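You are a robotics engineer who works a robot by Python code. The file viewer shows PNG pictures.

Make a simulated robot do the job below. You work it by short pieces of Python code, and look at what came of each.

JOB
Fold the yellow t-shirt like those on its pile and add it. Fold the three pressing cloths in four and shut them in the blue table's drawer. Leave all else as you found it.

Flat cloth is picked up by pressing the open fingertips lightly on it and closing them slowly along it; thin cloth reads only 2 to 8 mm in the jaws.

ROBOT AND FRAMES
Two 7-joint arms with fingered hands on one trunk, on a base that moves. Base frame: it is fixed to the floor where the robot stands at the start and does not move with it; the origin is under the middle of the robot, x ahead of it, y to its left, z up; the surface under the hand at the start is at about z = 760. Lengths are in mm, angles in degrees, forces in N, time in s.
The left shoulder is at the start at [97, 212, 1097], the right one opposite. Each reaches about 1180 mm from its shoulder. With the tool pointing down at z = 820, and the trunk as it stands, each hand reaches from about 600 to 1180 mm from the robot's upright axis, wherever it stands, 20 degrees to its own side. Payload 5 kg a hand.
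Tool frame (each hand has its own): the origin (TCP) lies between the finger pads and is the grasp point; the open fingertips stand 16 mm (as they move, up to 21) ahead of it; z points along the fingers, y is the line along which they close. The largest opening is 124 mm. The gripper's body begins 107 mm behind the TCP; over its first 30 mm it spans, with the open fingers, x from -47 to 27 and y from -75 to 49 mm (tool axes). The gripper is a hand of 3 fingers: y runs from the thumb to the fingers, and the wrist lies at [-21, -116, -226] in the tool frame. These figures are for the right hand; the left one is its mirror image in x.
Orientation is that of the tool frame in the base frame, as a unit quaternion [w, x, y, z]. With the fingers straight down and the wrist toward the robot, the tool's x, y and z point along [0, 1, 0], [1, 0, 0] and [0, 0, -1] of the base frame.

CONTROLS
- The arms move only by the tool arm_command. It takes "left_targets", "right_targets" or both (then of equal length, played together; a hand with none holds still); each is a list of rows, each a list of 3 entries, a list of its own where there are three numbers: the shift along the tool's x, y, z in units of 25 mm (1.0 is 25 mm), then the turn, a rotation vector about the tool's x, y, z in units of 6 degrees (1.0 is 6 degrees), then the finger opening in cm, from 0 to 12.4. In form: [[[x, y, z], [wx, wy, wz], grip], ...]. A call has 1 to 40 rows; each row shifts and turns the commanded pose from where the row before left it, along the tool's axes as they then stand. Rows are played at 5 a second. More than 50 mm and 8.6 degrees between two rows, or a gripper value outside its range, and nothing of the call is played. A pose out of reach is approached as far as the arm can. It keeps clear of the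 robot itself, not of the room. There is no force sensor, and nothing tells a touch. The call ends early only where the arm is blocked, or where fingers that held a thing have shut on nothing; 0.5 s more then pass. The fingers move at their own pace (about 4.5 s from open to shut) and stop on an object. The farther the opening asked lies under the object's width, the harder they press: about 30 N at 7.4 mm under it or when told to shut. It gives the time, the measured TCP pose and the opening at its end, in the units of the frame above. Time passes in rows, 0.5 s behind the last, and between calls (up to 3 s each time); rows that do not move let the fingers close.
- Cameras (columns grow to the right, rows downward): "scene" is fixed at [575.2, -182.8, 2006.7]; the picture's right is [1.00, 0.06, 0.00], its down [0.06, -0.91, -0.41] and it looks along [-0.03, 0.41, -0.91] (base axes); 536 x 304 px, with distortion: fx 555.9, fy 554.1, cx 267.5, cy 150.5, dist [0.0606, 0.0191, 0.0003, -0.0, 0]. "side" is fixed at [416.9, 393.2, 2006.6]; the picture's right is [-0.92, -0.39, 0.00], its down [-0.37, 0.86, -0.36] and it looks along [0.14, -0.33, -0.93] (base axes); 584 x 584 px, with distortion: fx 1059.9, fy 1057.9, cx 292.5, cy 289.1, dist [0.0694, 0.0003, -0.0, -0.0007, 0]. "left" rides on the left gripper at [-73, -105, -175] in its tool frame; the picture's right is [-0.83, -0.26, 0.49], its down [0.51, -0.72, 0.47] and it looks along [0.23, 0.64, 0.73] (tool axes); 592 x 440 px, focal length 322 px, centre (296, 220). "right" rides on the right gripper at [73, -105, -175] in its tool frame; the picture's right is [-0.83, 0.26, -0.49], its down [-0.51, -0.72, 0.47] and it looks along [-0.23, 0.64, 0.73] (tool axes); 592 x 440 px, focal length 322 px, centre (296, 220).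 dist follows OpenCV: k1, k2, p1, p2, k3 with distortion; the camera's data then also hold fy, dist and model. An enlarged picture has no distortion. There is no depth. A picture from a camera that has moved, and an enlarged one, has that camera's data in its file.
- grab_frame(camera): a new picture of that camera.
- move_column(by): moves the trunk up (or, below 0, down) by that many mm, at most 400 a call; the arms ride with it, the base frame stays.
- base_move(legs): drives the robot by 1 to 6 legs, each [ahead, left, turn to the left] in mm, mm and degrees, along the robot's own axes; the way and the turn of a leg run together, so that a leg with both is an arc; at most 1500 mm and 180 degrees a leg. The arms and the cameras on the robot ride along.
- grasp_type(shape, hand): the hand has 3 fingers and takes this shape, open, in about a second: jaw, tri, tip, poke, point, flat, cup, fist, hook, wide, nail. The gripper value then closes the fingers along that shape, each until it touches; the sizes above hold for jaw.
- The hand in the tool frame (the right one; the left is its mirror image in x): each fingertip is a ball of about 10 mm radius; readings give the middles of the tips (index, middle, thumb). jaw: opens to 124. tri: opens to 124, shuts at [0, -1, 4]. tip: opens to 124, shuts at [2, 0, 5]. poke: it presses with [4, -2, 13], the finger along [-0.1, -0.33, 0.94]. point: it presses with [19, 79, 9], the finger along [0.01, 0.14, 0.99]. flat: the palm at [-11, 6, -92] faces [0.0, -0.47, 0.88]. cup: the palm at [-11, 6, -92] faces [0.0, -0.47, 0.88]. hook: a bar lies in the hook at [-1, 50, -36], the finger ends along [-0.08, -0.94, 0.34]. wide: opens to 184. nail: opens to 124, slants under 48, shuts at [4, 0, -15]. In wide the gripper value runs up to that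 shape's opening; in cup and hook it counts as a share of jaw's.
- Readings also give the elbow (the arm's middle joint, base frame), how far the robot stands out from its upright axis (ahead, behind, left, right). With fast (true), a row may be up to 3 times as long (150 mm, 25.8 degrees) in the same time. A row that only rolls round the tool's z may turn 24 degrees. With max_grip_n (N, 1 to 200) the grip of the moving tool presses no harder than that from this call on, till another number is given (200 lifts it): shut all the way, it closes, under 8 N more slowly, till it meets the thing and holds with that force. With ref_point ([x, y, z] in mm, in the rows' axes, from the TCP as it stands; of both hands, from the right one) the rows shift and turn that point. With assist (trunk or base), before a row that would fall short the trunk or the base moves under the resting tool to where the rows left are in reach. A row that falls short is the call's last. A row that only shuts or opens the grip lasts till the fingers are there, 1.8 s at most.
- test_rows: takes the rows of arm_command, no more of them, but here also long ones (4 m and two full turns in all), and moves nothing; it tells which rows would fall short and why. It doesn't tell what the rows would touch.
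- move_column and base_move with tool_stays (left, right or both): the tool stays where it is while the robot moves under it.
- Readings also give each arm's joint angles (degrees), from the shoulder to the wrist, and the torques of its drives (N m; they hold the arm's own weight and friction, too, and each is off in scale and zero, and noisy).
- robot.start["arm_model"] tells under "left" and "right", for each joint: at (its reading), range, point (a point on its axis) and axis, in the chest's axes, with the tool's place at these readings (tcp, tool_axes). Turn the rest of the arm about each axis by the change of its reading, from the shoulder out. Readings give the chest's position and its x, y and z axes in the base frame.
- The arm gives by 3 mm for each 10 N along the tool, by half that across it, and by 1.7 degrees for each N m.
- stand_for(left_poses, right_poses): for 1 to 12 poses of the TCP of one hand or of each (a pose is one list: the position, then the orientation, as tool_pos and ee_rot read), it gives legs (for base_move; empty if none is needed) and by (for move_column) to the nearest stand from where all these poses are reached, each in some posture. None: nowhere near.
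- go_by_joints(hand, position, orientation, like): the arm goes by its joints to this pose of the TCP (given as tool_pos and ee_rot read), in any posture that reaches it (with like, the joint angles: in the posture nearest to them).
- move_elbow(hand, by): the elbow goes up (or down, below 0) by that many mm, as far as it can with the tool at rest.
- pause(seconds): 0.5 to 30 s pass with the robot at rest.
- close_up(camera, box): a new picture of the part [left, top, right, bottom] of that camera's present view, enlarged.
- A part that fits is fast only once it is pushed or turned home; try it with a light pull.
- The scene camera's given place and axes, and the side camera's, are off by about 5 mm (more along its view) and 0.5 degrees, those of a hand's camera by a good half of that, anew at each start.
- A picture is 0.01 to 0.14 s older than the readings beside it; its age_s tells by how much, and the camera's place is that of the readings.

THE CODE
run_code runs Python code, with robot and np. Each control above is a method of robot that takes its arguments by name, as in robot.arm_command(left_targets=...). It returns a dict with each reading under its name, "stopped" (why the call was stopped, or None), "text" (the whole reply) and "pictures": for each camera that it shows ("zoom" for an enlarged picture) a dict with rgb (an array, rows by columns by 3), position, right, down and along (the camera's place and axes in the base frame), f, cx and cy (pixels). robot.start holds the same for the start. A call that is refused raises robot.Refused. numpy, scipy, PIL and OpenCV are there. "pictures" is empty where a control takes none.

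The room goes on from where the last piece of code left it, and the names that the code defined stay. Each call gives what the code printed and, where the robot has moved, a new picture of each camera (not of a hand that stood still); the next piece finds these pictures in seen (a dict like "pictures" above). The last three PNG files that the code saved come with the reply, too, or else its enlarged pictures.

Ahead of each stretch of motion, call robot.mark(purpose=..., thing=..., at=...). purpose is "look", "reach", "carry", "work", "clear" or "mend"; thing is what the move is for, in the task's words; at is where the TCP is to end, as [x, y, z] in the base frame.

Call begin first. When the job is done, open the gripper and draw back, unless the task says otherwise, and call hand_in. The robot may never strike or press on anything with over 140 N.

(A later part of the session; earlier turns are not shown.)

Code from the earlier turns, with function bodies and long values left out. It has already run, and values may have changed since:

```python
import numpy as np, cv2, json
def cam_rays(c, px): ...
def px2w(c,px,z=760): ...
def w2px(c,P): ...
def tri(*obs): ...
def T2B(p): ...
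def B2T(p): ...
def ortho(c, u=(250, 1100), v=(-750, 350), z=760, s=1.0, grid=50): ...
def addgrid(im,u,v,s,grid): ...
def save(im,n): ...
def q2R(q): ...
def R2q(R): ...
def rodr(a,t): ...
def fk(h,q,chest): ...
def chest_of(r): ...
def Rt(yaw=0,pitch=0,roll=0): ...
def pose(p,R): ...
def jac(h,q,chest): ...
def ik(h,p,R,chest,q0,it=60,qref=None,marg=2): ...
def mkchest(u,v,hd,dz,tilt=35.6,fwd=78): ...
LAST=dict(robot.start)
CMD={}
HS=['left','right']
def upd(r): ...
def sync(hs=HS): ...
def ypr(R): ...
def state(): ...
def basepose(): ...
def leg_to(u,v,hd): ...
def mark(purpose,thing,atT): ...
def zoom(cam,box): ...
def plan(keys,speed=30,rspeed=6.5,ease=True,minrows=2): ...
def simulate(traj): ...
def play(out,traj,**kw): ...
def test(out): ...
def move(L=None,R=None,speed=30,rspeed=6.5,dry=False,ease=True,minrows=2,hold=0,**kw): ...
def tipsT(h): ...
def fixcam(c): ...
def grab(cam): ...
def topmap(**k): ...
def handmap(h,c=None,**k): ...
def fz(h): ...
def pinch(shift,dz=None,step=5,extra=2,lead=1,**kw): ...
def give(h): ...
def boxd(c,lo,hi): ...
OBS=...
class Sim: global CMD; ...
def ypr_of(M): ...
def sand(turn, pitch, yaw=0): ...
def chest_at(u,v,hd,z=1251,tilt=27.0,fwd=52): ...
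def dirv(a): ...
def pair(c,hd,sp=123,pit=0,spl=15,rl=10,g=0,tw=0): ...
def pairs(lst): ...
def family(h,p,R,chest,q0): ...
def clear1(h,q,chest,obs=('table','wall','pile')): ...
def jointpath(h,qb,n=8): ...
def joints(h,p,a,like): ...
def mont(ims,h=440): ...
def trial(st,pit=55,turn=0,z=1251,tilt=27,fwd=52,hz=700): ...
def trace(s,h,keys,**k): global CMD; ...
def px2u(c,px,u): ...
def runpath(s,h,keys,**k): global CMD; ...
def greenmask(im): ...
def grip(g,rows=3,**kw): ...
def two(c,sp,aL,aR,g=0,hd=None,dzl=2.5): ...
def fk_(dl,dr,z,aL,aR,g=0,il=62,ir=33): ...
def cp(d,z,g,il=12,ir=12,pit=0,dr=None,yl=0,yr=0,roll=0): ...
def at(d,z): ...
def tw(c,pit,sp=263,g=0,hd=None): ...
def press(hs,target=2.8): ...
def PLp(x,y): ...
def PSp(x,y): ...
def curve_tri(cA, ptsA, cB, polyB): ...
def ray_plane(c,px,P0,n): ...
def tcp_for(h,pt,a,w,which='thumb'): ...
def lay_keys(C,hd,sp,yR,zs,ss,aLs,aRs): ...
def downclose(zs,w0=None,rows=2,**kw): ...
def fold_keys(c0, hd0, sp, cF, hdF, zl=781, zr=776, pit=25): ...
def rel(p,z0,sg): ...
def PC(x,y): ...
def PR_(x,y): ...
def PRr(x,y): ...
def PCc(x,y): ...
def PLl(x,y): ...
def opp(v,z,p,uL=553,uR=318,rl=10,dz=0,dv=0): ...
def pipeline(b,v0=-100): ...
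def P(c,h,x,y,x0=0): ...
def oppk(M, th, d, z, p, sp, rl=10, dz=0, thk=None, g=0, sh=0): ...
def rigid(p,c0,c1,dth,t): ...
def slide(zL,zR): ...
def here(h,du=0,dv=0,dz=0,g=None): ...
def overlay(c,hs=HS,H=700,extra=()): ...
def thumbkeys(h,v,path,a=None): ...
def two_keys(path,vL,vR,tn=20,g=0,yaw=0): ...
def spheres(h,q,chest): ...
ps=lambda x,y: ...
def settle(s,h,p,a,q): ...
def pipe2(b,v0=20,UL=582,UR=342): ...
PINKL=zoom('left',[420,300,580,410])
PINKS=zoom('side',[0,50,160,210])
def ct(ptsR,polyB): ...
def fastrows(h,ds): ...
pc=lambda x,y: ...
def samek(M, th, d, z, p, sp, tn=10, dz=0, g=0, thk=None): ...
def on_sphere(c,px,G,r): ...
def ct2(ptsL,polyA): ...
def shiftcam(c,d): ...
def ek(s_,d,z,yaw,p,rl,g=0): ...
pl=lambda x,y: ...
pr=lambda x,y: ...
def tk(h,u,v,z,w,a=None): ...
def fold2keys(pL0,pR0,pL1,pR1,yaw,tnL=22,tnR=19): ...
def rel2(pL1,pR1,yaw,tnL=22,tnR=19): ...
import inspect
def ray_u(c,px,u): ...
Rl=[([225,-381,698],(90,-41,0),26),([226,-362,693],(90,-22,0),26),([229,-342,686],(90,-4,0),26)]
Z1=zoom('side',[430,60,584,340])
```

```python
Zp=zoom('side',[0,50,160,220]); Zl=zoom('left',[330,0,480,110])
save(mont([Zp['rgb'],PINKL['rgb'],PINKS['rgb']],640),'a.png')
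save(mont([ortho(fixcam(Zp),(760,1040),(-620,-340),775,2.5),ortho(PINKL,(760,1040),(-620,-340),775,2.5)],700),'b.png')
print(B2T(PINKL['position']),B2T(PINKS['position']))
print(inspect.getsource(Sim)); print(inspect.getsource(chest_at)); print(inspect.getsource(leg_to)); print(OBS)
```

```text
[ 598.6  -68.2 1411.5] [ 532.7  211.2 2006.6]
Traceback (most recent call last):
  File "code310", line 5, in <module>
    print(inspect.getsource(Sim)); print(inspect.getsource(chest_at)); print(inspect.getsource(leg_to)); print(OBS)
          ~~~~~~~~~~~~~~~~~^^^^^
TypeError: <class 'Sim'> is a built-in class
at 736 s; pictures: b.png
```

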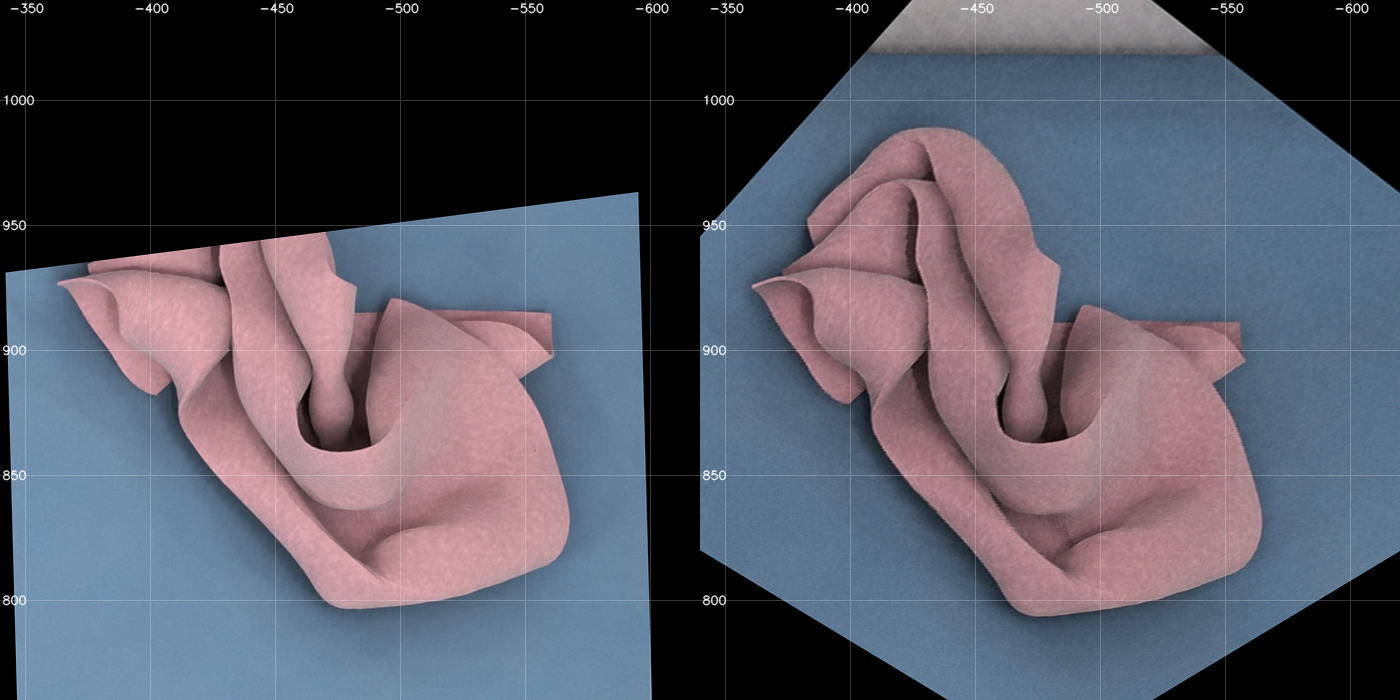

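```python
save(mont([PINKL['rgb'],Zl['rgb']],760),'p1.png')
save(mont([ortho(fixcam(Zp),(840,1000),(-510,-350),775,5,grid=20),ortho(PINKL,(840,1000),(-510,-350),775,5,grid=20)],800),'p2.png')
save(mont([ortho(fixcam(Zp),(840,1000),(-600,-440),775,5,grid=20),ortho(PINKL,(840,1000),(-600,-440),775,5,grid=20)],800),'p3.png')
print(OBS)
```

```text
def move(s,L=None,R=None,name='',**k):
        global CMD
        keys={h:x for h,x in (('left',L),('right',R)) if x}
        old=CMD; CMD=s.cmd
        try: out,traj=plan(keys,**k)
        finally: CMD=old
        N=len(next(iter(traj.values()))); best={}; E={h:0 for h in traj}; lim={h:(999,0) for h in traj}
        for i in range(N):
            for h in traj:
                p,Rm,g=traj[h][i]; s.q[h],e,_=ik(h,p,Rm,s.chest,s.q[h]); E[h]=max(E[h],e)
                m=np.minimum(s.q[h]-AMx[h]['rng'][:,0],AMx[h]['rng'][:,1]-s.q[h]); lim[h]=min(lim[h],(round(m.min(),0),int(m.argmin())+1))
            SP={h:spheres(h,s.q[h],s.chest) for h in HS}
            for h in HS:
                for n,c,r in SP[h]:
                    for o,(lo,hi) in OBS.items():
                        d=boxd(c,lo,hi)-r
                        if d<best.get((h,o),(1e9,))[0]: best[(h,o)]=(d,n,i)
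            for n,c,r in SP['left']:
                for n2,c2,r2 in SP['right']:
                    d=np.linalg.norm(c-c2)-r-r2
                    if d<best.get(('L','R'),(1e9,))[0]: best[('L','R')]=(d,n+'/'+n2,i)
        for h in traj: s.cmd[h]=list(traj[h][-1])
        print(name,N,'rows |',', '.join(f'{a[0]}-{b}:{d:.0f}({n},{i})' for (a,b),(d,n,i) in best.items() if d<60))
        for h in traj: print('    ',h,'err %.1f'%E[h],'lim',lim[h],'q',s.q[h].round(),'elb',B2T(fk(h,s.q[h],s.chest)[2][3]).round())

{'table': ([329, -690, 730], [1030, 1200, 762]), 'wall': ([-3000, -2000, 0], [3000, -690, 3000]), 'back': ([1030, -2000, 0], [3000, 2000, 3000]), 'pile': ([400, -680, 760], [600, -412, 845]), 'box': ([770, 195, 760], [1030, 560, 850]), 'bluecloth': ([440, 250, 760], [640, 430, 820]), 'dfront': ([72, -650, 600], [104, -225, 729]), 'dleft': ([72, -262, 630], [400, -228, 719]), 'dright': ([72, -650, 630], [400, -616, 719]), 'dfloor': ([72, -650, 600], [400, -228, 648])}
at 736 s; pictures: p2.png, p3.png
```

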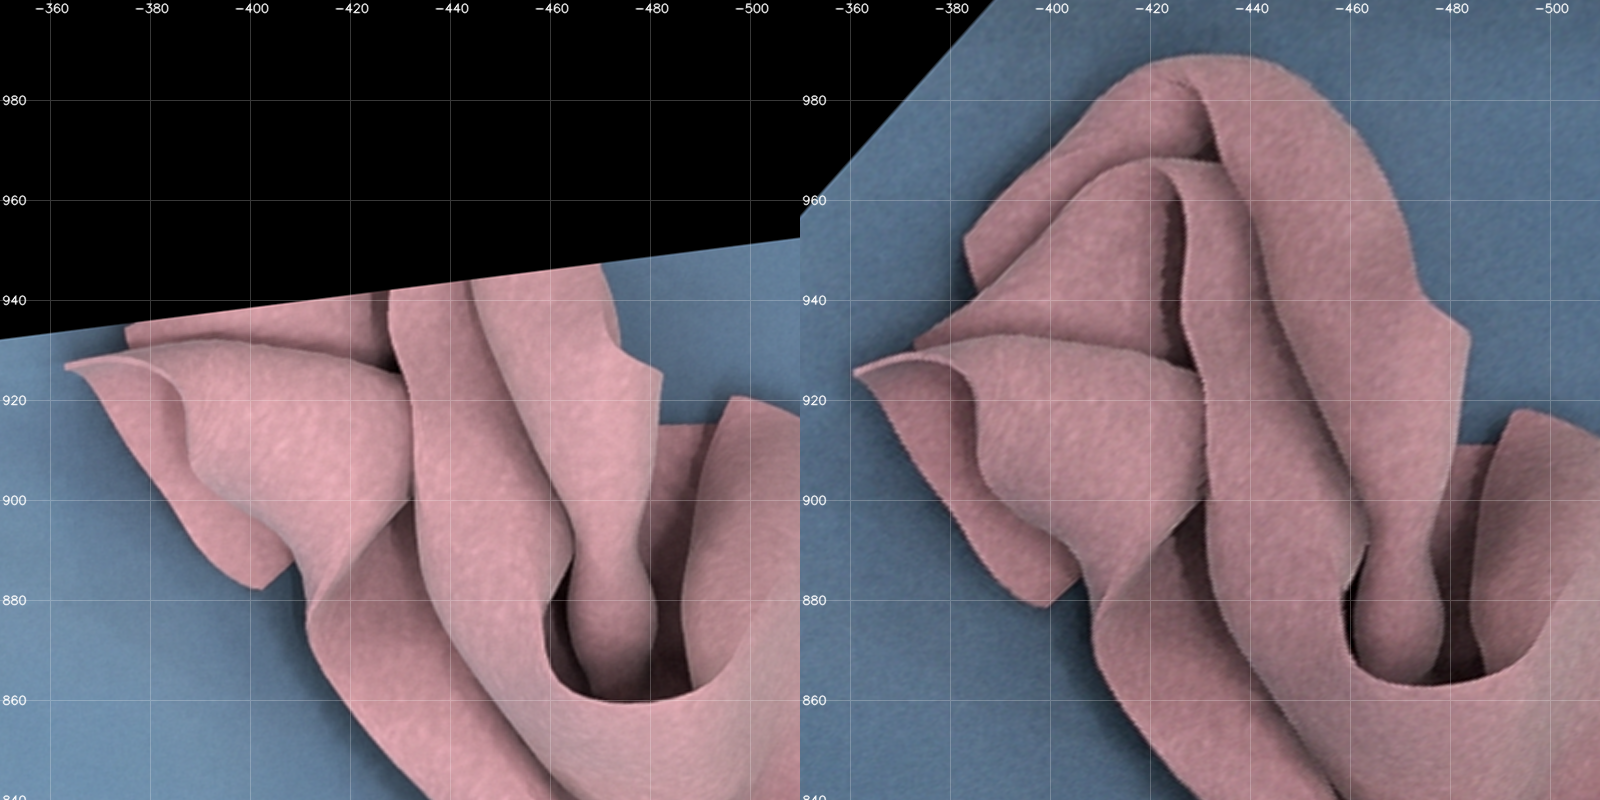

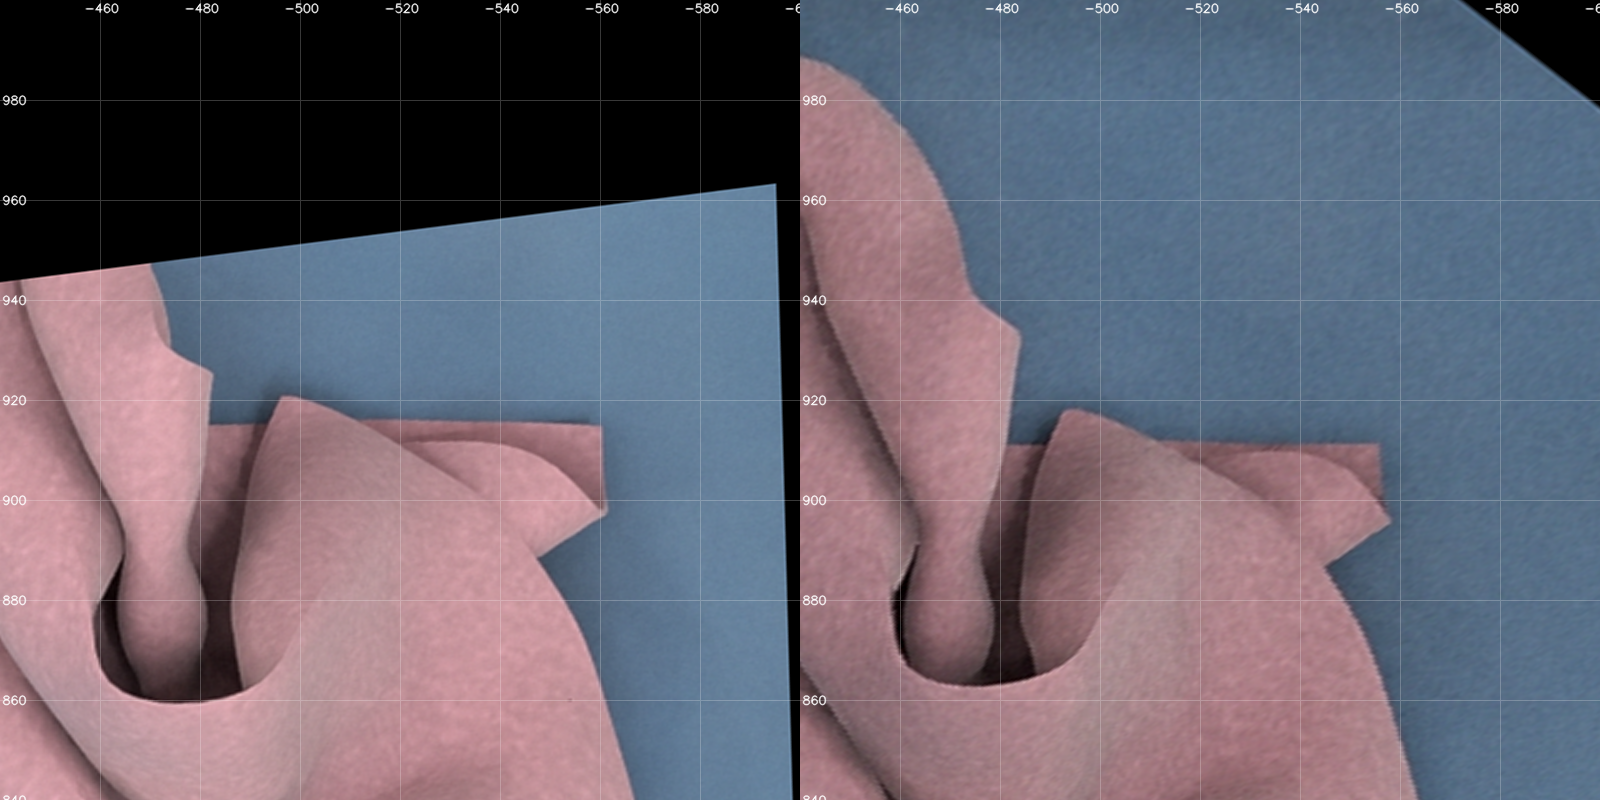

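```python
print(basepose())
Rout=[([229,-340,740],(90,-3,0),26),([232,-325,825],(85,0,0),26),([290,-215,930],(42,0,10),26),([340,-130,1000],(20,0,25),26)]
for bs in [(-110,70,-30),(-100,75,-35),(-70,90,-35),(-50,100,-38)]:
    s=Sim(); 
    Lw=[([480,90,935],(-24,0,-10),50),([500,75,940],(-26,0,-8),46),([530,55,945],(-28,0,-6),42),([560,30,950],(-30,0,-5),42)]
    if bs==(-110,70,-30): s.move(Lw,Rout,'out')
    else:
        import io,contextlib
        with contextlib.redirect_stdout(io.StringIO()): s.move(Lw,Rout,'out')
    s.rebase(chest_at(*bs)); print(bs,np.hypot(bs[0]-60,bs[1]+220).round(),{h:(B2T(s.cmd[h][0]).round(),ypr(s.cmd[h][1]).round()) for h in HS},'Relb',B2T(fk('right',s.q['right'],s.chest)[2][3]).round())
    s.move([([880,-380,850],(-50,0,-3),42),([900,-394,782],(-52,0,-3),42)],None,'pinch')
```

```text
[-288.8  144.2  -16.7]
out 18 rows | r-dleft:55(hand,0)
     left err 0.1 lim (np.float64(25.0), 6) q [ 73.  24. -29.  95.  36. -86.  20.] elb [216. 404. 954.]
     right err 0.2 lim (np.float64(21.0), 6) q [ 67.  34. -26. 110.  72. -85.  18.] elb [ -80. -402.  955.]
(-110, 70, -30) 336.0 {'left': (array([ 688., -239.,  949.]), array([-43.,  -0.,  -5.])), 'right': (array([ 437., -344.,  999.]), array([ 7., -0., 25.]))} Relb [ -34. -513.  954.]
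pinch 13 rows | l-table:25(mcp,12)
     left err 72.2 lim (np.float64(2.0), 4) q [100.  -1. -67.   4.  84. -42. -27.] elb [ 435.  -48. 1115.]
(-100, 75, -35) 336.0 {'left': (array([ 668., -303.,  949.]), array([-48.,  -0.,  -5.])), 'right': (array([ 409., -386.,  999.]), array([ 2., -0., 25.]))} Relb [ -75. -512.  954.]
pinch 13 rows | l-table:37(mcp,12)
     left err 34.9 lim (np.float64(17.0), 4) q [ 97.  10. -60.  19.  71. -44. -16.] elb [ 480.  -10. 1095.]
(-70, 90, -35) 336.0 {'left': (array([ 698., -288.,  949.]), array([-48.,  -0.,  -5.])), 'right': (array([ 439., -371.,  999.]), array([ 2., -0., 25.]))} Relb [ -45. -497.  954.]
pinch 12 rows | l-table:46(mcp,11)
     left err 15.7 lim (np.float64(3.0), 4) q [100.   2. -45.   5.  62. -43. -24.] elb [ 486.  -50. 1129.]
(-50, 100, -38) 338.0 {'left': (array([ 697., -317.,  949.]), array([-51.,  -0.,  -5.])), 'right': (array([ 434., -387.,  999.]), array([-1., -0., 25.]))} Relb [ -56. -488.  954.]
pinch 12 rows | l-table:49(mcp,11)
     left err 0.3 lim (np.float64(25.0), 4) q [ 91.   9. -30.  27.  41. -51. -12.] elb [ 519.    1. 1058.]
at 736 s; pictures: none, as the robot has not moved
```

```python
Lw=[([475,92,932],(-23,1,-10),54),([490,82,936],(-25,4,-8),48),([520,62,942],(-27,8,-6),44),([545,45,945],(-28,10,-5),44)]
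s=Sim(); s.move(Lw,Rout,'out'); s.rebase(chest_at(-70,90,-35)); print({h:(B2T(s.cmd[h][0]).round(),ypr(s.cmd[h][1]).round()) for h in HS})
s.move([([870,-365,840],(-50,15,-3),44),([900,-394,786],(-52,15,-3),44)],None,'pinch')
mark('clear','white pressing cloth',[340,-130,1000])
move(Lw,Rout,speed=[18,30,35,35])
Z1=zoom('side',[430,100,584,320]);save(Z1['rgb'],'w3.png')
state()
```

```text
out 18 rows | r-dleft:55(hand,0)
     left err 0.1 lim (np.float64(25.0), 6) q [ 65.  27. -26. 104.  30. -79.  24.] elb [178. 440. 920.]
     right err 0.2 lim (np.float64(21.0), 6) q [ 67.  34. -26. 110.  72. -85.  18.] elb [ -80. -402.  955.]
{'left': (array([ 689., -269.,  944.]), array([-46.,  10.,  -5.])), 'right': (array([ 439., -371.,  999.]), array([ 2., -0., 25.]))}
pinch 12 rows | l-table:37(mcp,11), l-bluecloth:38(elbow,0)
     left err 0.2 lim (np.float64(35.0), 2) q [ 83.  12. -30.  39.  44. -39. -13.] elb [ 489.   52. 1005.]
left T [543.9  45.2 943.2] ypr [-27.8   9.9  -5.1] err [-1.1  0.2 -1.8] w 45.6 elb [176.2 439.9 919. ] tipz [933.7 932.1 924. ]
    q [ 64.7  26.8 -26.1 104.3  30.  -78.8  24.1] tq [40.5  7.9 13.9  9.  -0.3  1.8  0.1]
right T [ 341.4 -128.7 1000.9] ypr [20.2  0.2 24.9] err [1.4 1.3 0.9] w 27.9 elb [ -79.  -401.2  955.2] tipz [989.6 980.6 988.2]
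    q [ 67.6  34.  -26.3 109.4  72.4 -84.9  17.3] tq [37.7  9.2 12.1  7.   0.7  1.7  0.1]
at 740 s; pictures: scene, right, left, side, w3.png
```

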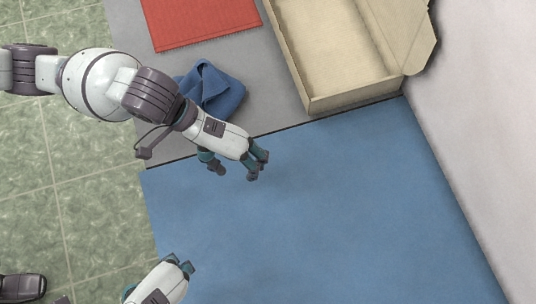

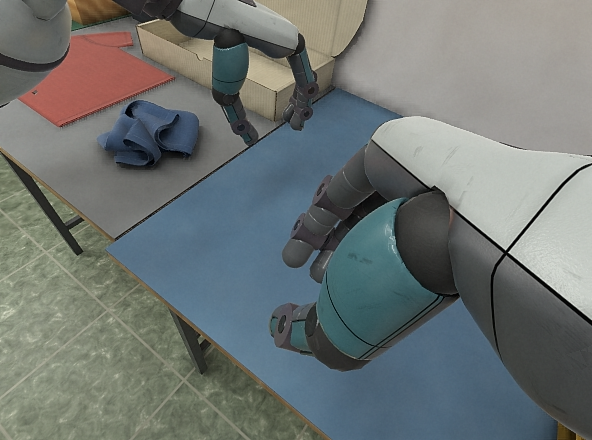

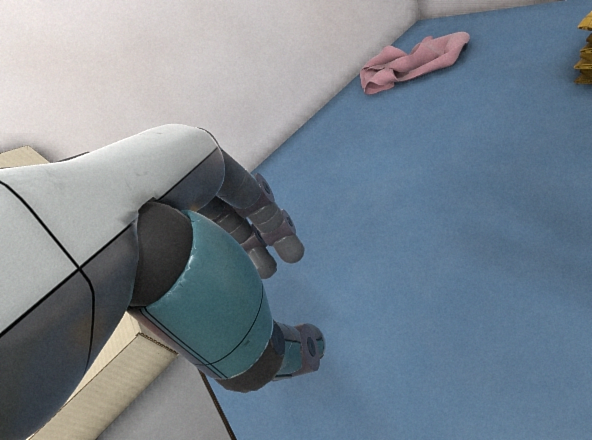

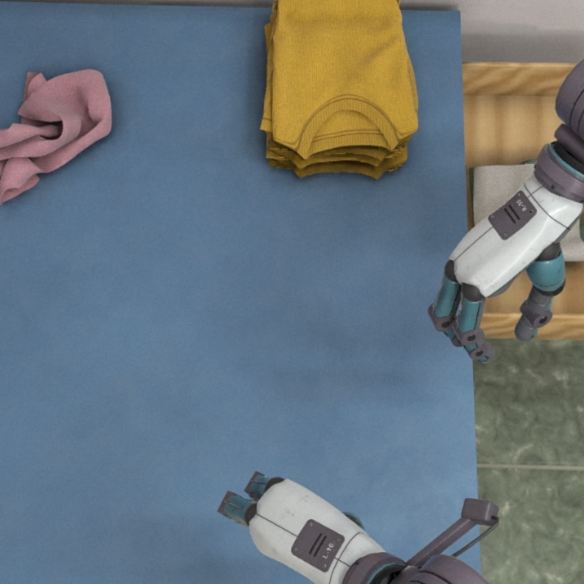

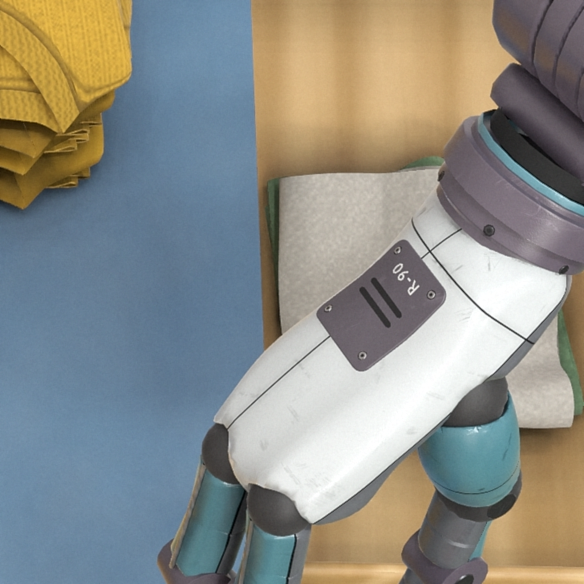

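```python
PL1=zoom('left',[350,15,480,112])
print([l for l in LAST['text'].split('\n') if 'stands out' in l or 'ahead' in l][:3])
mark('reach','pink pressing cloth',[689,-269,944])
r=robot.base_move(legs=[leg_to(-70,90,-35)]); upd(r); sync(); print(r['stopped'],basepose())
state()
cl=grab('left'); px=w2px(cl,T2B([890,-430,775]))[0]; print(px)
PL2=zoom('left',[px[0]-90,max(0,px[1]-75),px[0]+110,max(0,px[1]-75)+150])
save(mont([PL1['rgb'],PL2['rgb']],660),'p4.png')
```

```text
['stands out: [900.0, 260.0, 510.0, 560.0]']
None [-70.5  95.7 -34.8]
left T [ 691.2 -262.9  944. ] ypr [-45.7   9.9  -5. ] err [0. 0. 0.] w 45.6 elb [464.3 225.3 919.1] tipz [934.5 932.9 924.8]
    q [ 64.7  26.8 -26.  104.3  30.  -78.8  24.1] tq [40.5  7.9 14.   9.5 -0.4  1.6  0.2]
right T [ 444.8 -365.4 1000.9] ypr [ 2.2  0.2 24.8] err [0. 0. 0.] w 27.9 elb [ -39.  -495.8  956. ] tipz [989.6 980.6 988.2]
    q [ 67.6  34.  -26.4 109.5  72.4 -84.9  17.4] tq [38.2  8.4 11.8  8.   0.6  1.8  0.1]
[301.  219.9]
at 742 s; pictures: scene, right, left, side, p4.png
```

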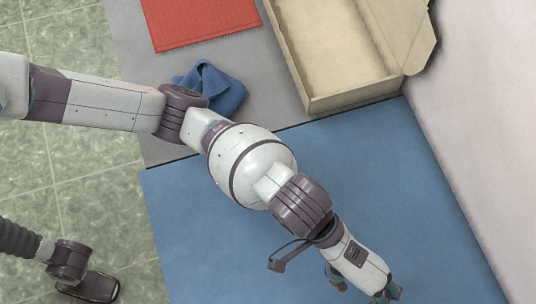

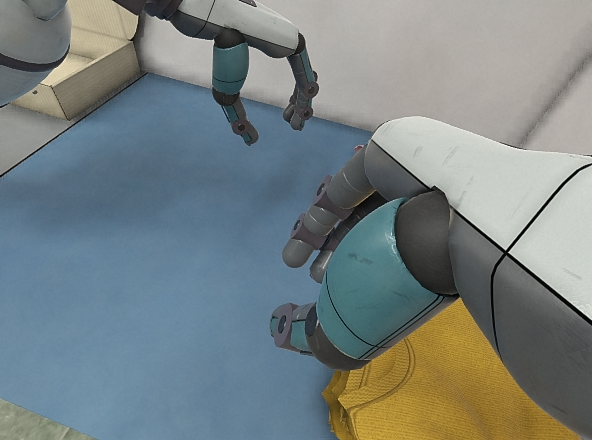

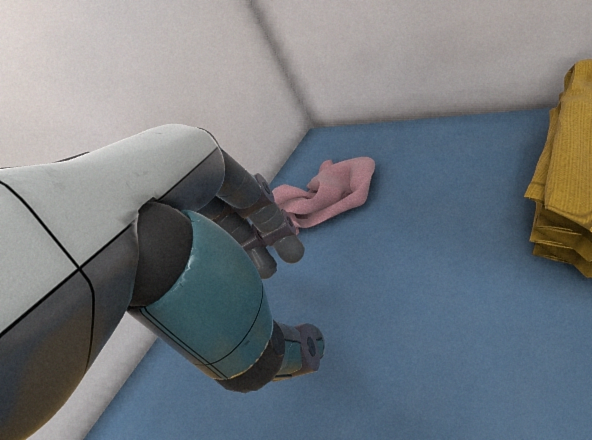

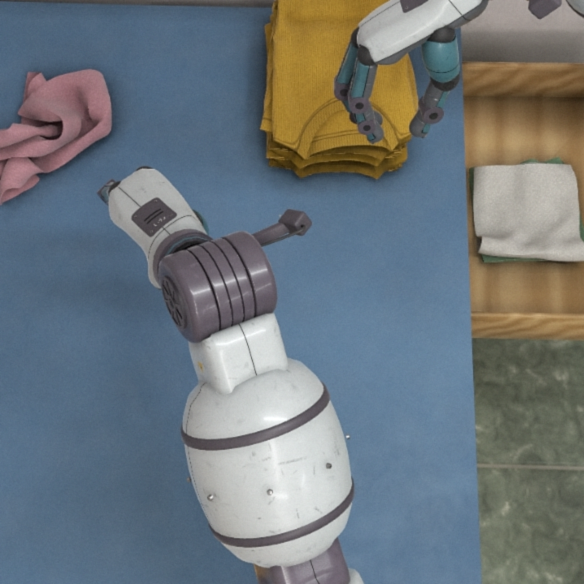

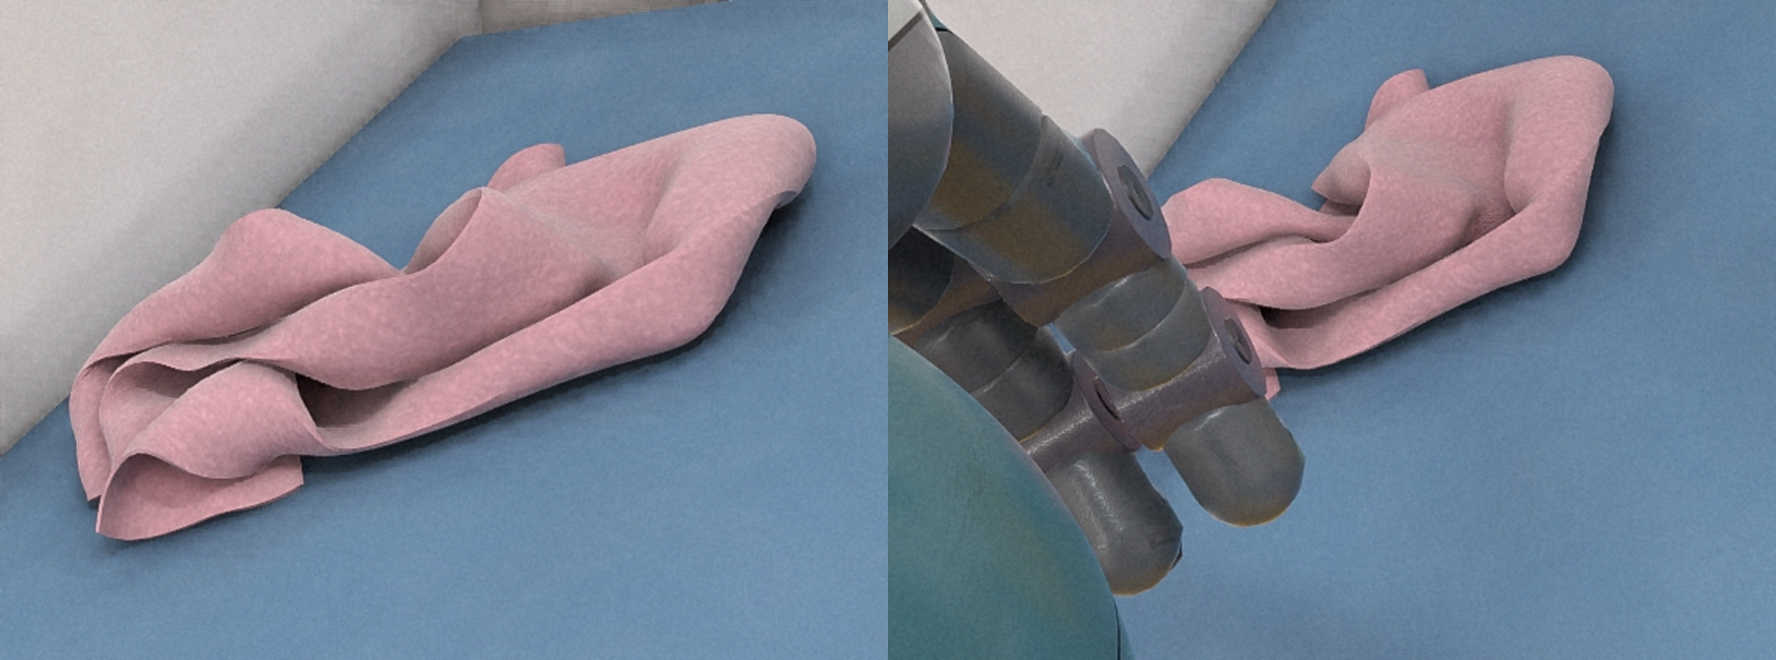

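```python
def o2px(c,u,v,z=775): return w2px(c,T2B([u,v,z]))[0]
def oq(x,y,x0=800): return (1000-y/5,-350-(x-x0)/5)
for n,pl,po in [('C1',(302,486),(1045,607)),('tip',(97,530),(853,372)),('hoodtop',(140,455),(955,365)),('dip',(205,478),(985,480)),('back top',(290,372),(1205,400)),('neck',(322,455),(1092,615)),('tip2',(88,498),(963,238))]:
    a=P(PL1,660,*pl); b=o2px(PINKL,*oq(*po))
    try:
        X=tri([PL1,PINKL],[a,b]); print(n,X)
    except Exception as e: print(e);break
```

```text
float() argument must be a string or a real number, not 'dict'
at 742 s; pictures: none, as the robot has not moved
```

```python
for n,pl,po in [('C1',(302,486),(1045,607)),('tip',(97,530),(853,372)),('hoodtop',(140,455),(955,365)),('dip',(205,478),(985,480)),('back top',(290,372),(1205,400)),('neck',(322,455),(1092,615)),('tip2',(88,498),(963,238))]:
    a=P(PL1,660,*pl); b=o2px(PINKL,*oq(*po))
    X,e=tri((PL1,a),(PINKL,b)); print(n,B2T(X).round(),e)
```

```text
C1 [ 880. -404.  769.] [2.3, 2.3]
tip [ 920. -359.  783.] [2.7, 2.7]
hoodtop [ 913. -374.  797.] [5.2, 5.2]
dip [ 898. -385.  784.] [3.0, 3.0]
back top [ 910. -432.  785.] [8.6, 8.6]
neck [ 876. -410.  775.] [2.4, 2.4]
tip2 [ 951. -385.  775.] [2.8, 2.8]
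at 742 s; pictures: none, as the robot has not moved
```

```python
s=Sim(); Lk=[([850,-352,865],(-50,10,-3),38),([896,-391,815],(-52,9,-2),38)]
s.move(Lk,None,'a'); s.move([([899,-394,783],(-52,9,-2),38)],None,'b')
mark('reach','pink pressing cloth',[899,-394,784])
move(Lk,None,speed=30)
state()
cl=grab('left'); save(mont([overlay(cl,['left'],700,extra=[[898,-385,784],[880,-404,769]]),zoom('side',[0,90,150,260])['rgb']],700),'p5.png')
```

```text
a 11 rows | l-bluecloth:37(elbow,0)
     left err 0.2 lim (np.float64(34.0), 2) q [ 87.  11. -31.  39.  41. -47. -10.] elb [ 498.   41. 1030.]
b 3 rows | l-table:41(mcp,2)
     left err 0.3 lim (np.float64(30.0), 4) q [ 87.   9. -30.  32.  42. -43. -14.] elb [ 493.   25. 1035.]
left T [ 896.3 -391.6  814.7] ypr [-51.8   8.8  -2. ] err [ 0.3 -0.6 -0.3] w 36.9 elb [ 497.7   38.6 1030. ] tipz [804.  803.5 796.5]
    q [ 86.6  10.2 -30.   38.3  39.9 -47.6 -10.1] tq [56.4  4.4  7.2 12.5  0.3  1.7  0.3]
right T [ 445.1 -365.7 1000.5] ypr [ 2.2  0.1 24.8] err [ 0.3 -0.3 -0.4] w 27.9 elb [ -39.  -495.8  956. ] tipz [989.1 980.2 987.8]
    q [ 67.6  34.  -26.4 109.5  72.4 -84.9  17.4] tq [37.3  9.1 12.8  6.7  0.7  1.8  0.1]
at 745 s; pictures: scene, left, side, p5.png
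```

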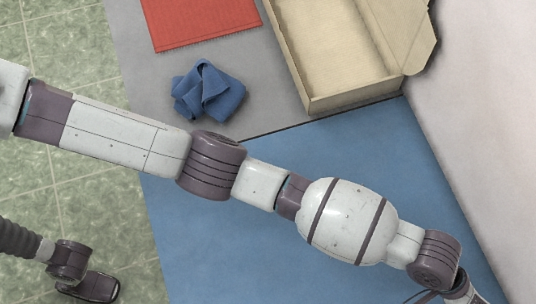

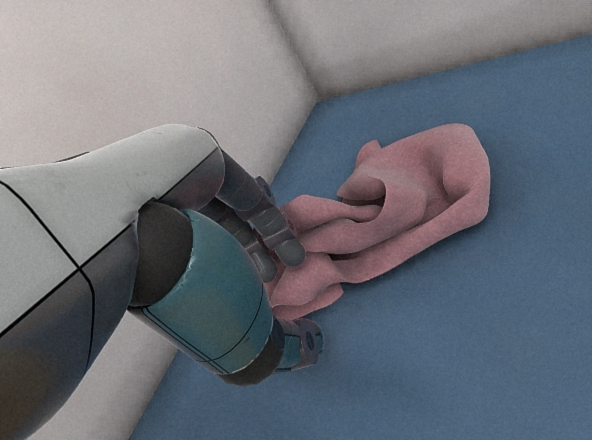

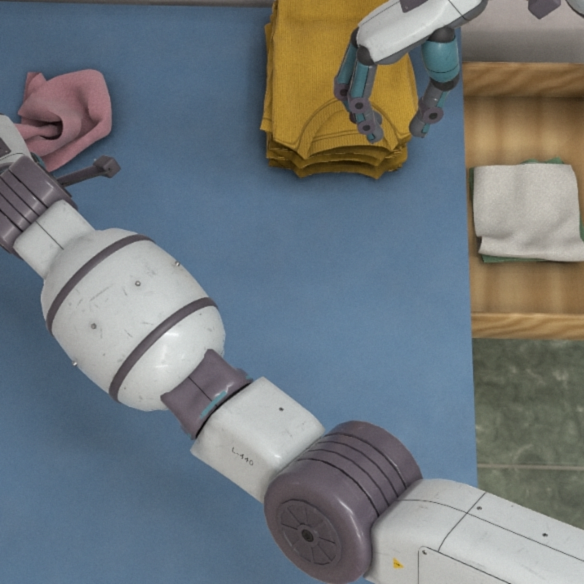

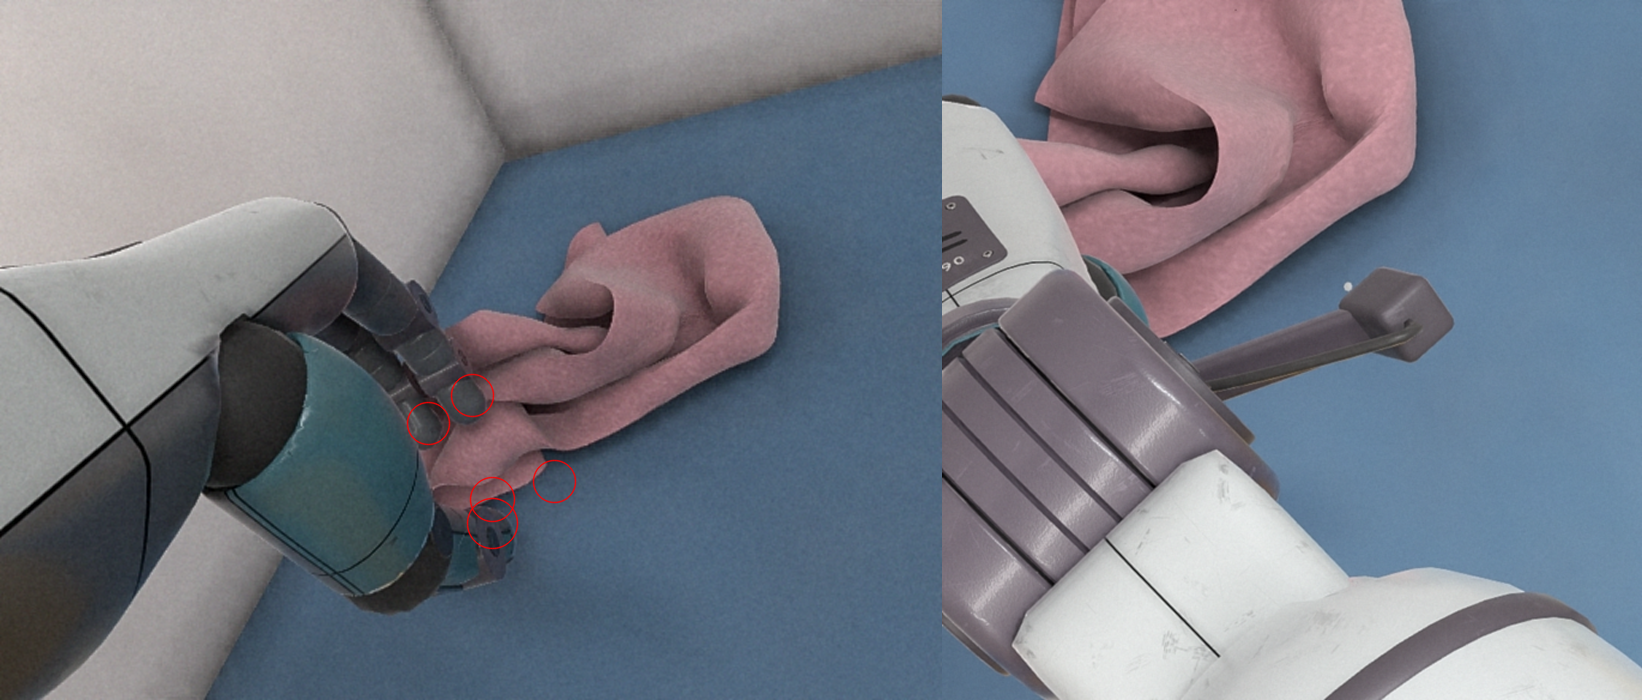

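```python
Zc=zoom('left',[240,220,380,350]); save(Zc['rgb'],'p6.png')
c1=B2T(px2w(cl,[543/700*440,468/700*440],769)); print(c1)
```

```text
[[ 887.9 -409.5  769. ]]
at 745 s; pictures: p6.png
```

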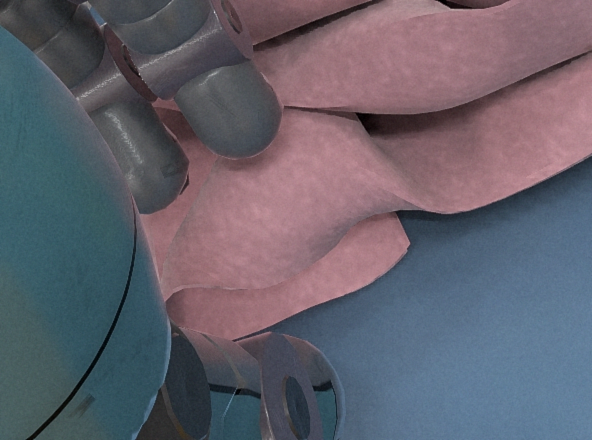

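```python
mark('reach','pink pressing cloth',[903,-398,781])
move([([903,-398,783],(-52,8,-2),38)],None,speed=14)
press(['left'],1.8); state()
cl=grab('left'); Z0=zoom('left',[220,200,400,380])
z=B2T(CMD['left'][0])[2]
downclose({'left':z-2},rows=3,max_grip_n=20); state()
save(mont([Z0['rgb'],zoom('left',[220,200,400,380])['rgb']],600),'p7.png')
```

```text
give {'left': 4.1}
left T [ 903.1 -398.8  787.1] ypr [-51.9   8.1  -2. ] err [ 0.1 -0.8  4.1] w 37.5 elb [ 493.9    8.1 1053.9] tipz [776.1 775.6 769.2]
    q [ 90.    6.8 -29.1  26.3  42.4 -42.4 -16.6] tq [52.5  2.3  5.8 10.1  0.2  0.9  0.1]
right T [ 444.4 -365.  1001.1] ypr [ 2.2  0.2 24.8] err [-0.4  0.4  0.2] w 27.9 elb [ -39.  -495.8  956. ] tipz [989.8 980.8 988.4]
    q [ 67.6  34.  -26.4 109.5  72.4 -84.9  17.4] tq [38.1  8.7 12.   8.1  0.7  1.9  0.1]
left T [ 903.2 -399.7  784.8] ypr [-51.9   8.3  -2. ] err [ 0.2 -1.7  3.8] w 0.0 elb [ 492.6    7.3 1053.9] tipz [771.2 771.8 769.5]
    q [ 89.9   6.7 -29.1  26.1  42.4 -42.1 -16.7] tq [52.   3.6  5.8  9.2  0.   0.9 -0. ]
right T [ 444.6 -365.3 1001.1] ypr [ 2.2  0.2 24.8] err [-0.2  0.1  0.2] w 27.9 elb [ -39.  -495.8  956. ] tipz [989.8 980.8 988.4]
    q [ 67.6  34.  -26.4 109.5  72.4 -84.9  17.4] tq [38.6  9.4 11.5  7.3  0.7  1.8  0.2]
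at 750 s; pictures: scene, left, side, p7.png
```

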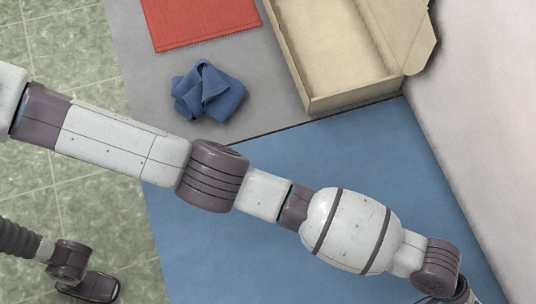

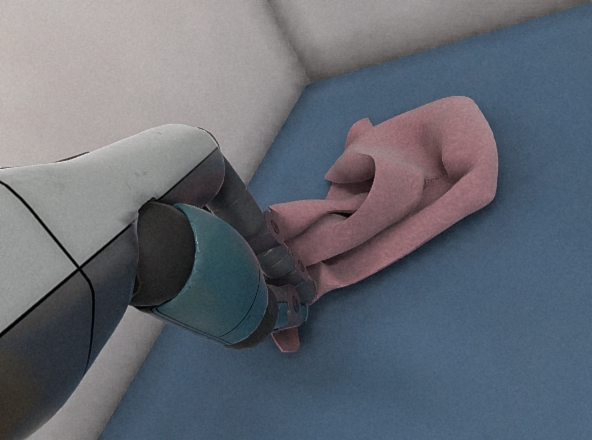

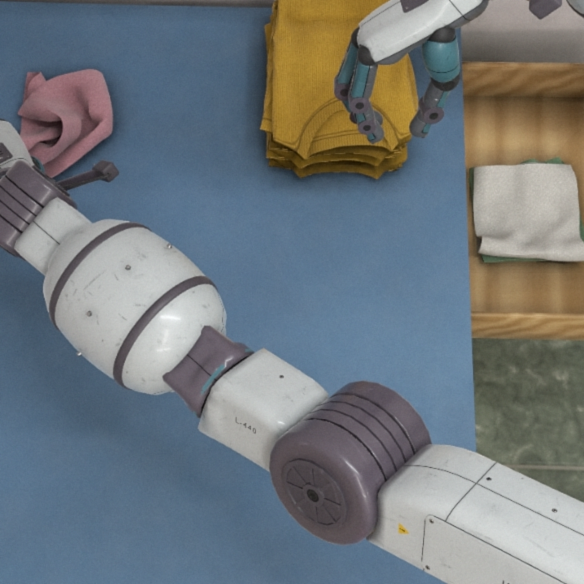

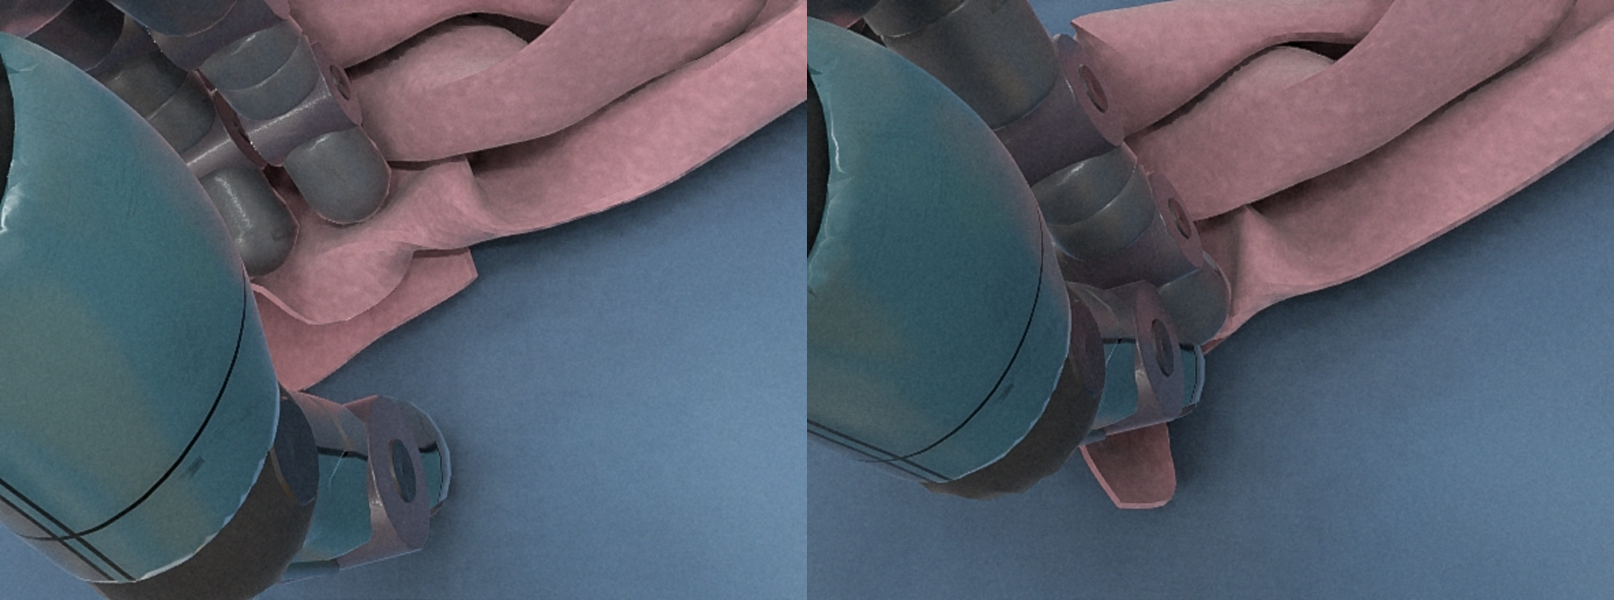

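```python
mark('carry','pink pressing cloth',[880,-392,900])
move([([901,-398,810],(-52,8,-2),0),([880,-392,900],(-52,8,-2),0)],None,speed=[10,22])
state()
save(mont([zoom('left',[200,150,520,440])['rgb'],zoom('side',[0,40,200,260])['rgb'],grab('right')['rgb']],600),'p8.png')
```

```text
left T [ 880.  -392.4  900. ] ypr [-51.8   8.1  -1.9] err [-0.  -0.4  0. ] w 0.0 elb [ 510.2   57.3 1037.9] tipz [887.6 885.3 884.7]
    q [ 87.5  13.1 -31.3  50.   38.  -57.6  -2.6] tq [56.7  3.  10.1 11.2  0.2  1.7  0.2]
right T [ 445.2 -365.5 1000.6] ypr [ 2.2  0.2 24.9] err [ 0.4 -0.1 -0.3] w 27.9 elb [ -39.  -495.8  956. ] tipz [989.3 980.3 987.9]
    q [ 67.5  34.  -26.4 109.5  72.4 -84.9  17.4] tq [38.6  9.8 11.8  8.   0.6  1.6  0.1]
at 752 s; pictures: scene, left, side
```

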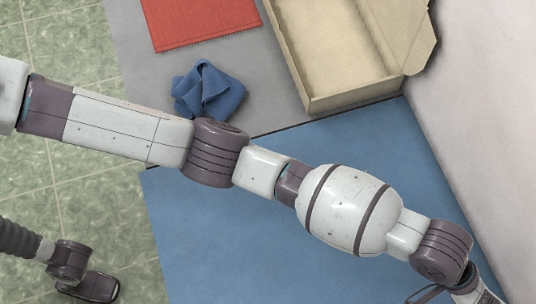

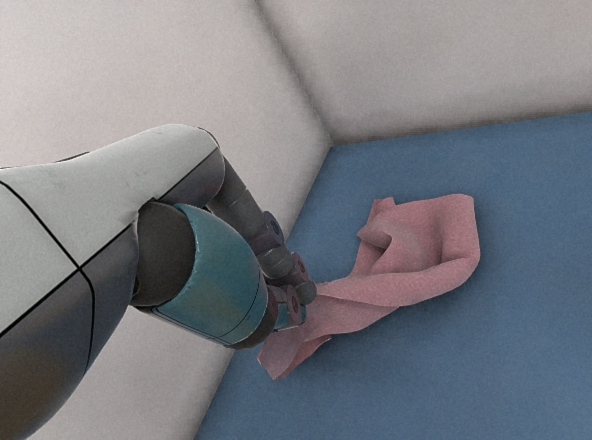

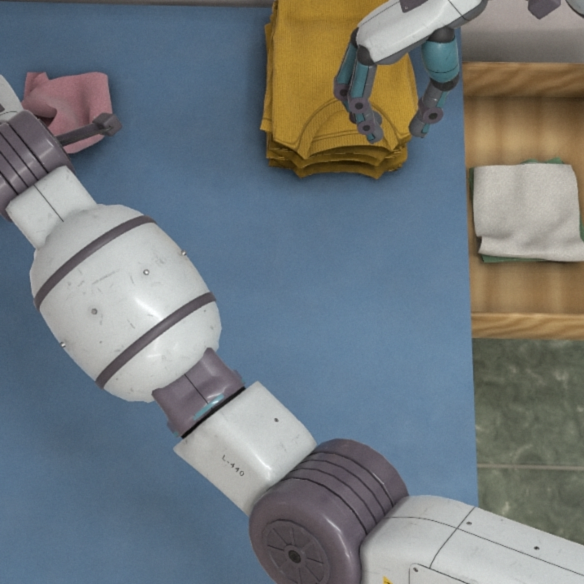

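```python
Lb=(-288.8,144.2,-16.7); bp=basepose()
def from_Lb(p,b0=Lb,b1=None):
    b1=basepose() if b1 is None else b1; a=np.radians(b1[2]-b0[2]); Rm=np.array([[np.cos(a),-np.sin(a)],[np.sin(a),np.cos(a)]])
    return list(np.array(b1[:2])+Rm@(np.array(p[:2])-b0[:2]))+[p[2]]
tg=from_Lb([590,0,1255]); print(tg)
Lk=[([835,-378,1050],(-50,12,-4),0),(tg,(-45,20,-10),0)]
s=Sim(); s.move(Lk,None,'lift'); s.rebase(chest_at(*Lb)); print({h:(B2T(s.cmd[h][0]).round(),ypr(s.cmd[h][1]).round()) for h in HS})
```

```text
[np.float64(720.0772169479084), np.float64(-314.4668162346727), 1255]
lift 15 rows | 
     left err 0.2 lim (np.float64(25.0), 6) q [ 91.  21. -23.  98.  35. -90.  28.] elb [ 545.  117. 1074.]
{'left': (array([ 586.,    2., 1253.]), array([-27.,  20., -10.])), 'right': (array([ 340., -132.,  999.]), array([20.,  0., 25.]))}
at 752 s; pictures: none, as the robot has not moved
```

```python
mark('carry','pink pressing cloth',[590,0,1255])
move(Lk,None,speed=26)
r=robot.base_move(legs=[leg_to(*Lb)]); upd(r); sync(); print(r['stopped'],basepose())
state()
A=grab('scene');cr=grab('right');cl=grab('left')
save(mont([cr['rgb'],cl['rgb']],600),'p9.png')
```

```text
None [-289.3  143.6  -17. ]
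left T [ 586.5   -3.2 1254.3] ypr [-27.4  19.9 -10.1] err [0. 0. 0.] w 0.0 elb [ 287.4  351.7 1071.9] tipz [1242.8 1238.3 1237.1]
    q [ 90.6  20.6 -22.7  97.6  34.9 -90.2  27.5] tq [48.   4.9 12.7  5.9 -0.5  1.9  0.2]
right T [ 339.8 -135.3 1000.5] ypr [19.9  0.1 24.8] err [0. 0. 0.] w 27.9 elb [ -82.  -406.5  956.2] tipz [989.1 980.1 987.9]
    q [ 67.5  34.  -26.4 109.5  72.3 -84.9  17.4] tq [38.1  9.4 11.6  7.   0.8  1.6  0.1]
at 760 s; pictures: scene, right, left, side, p9.png
```

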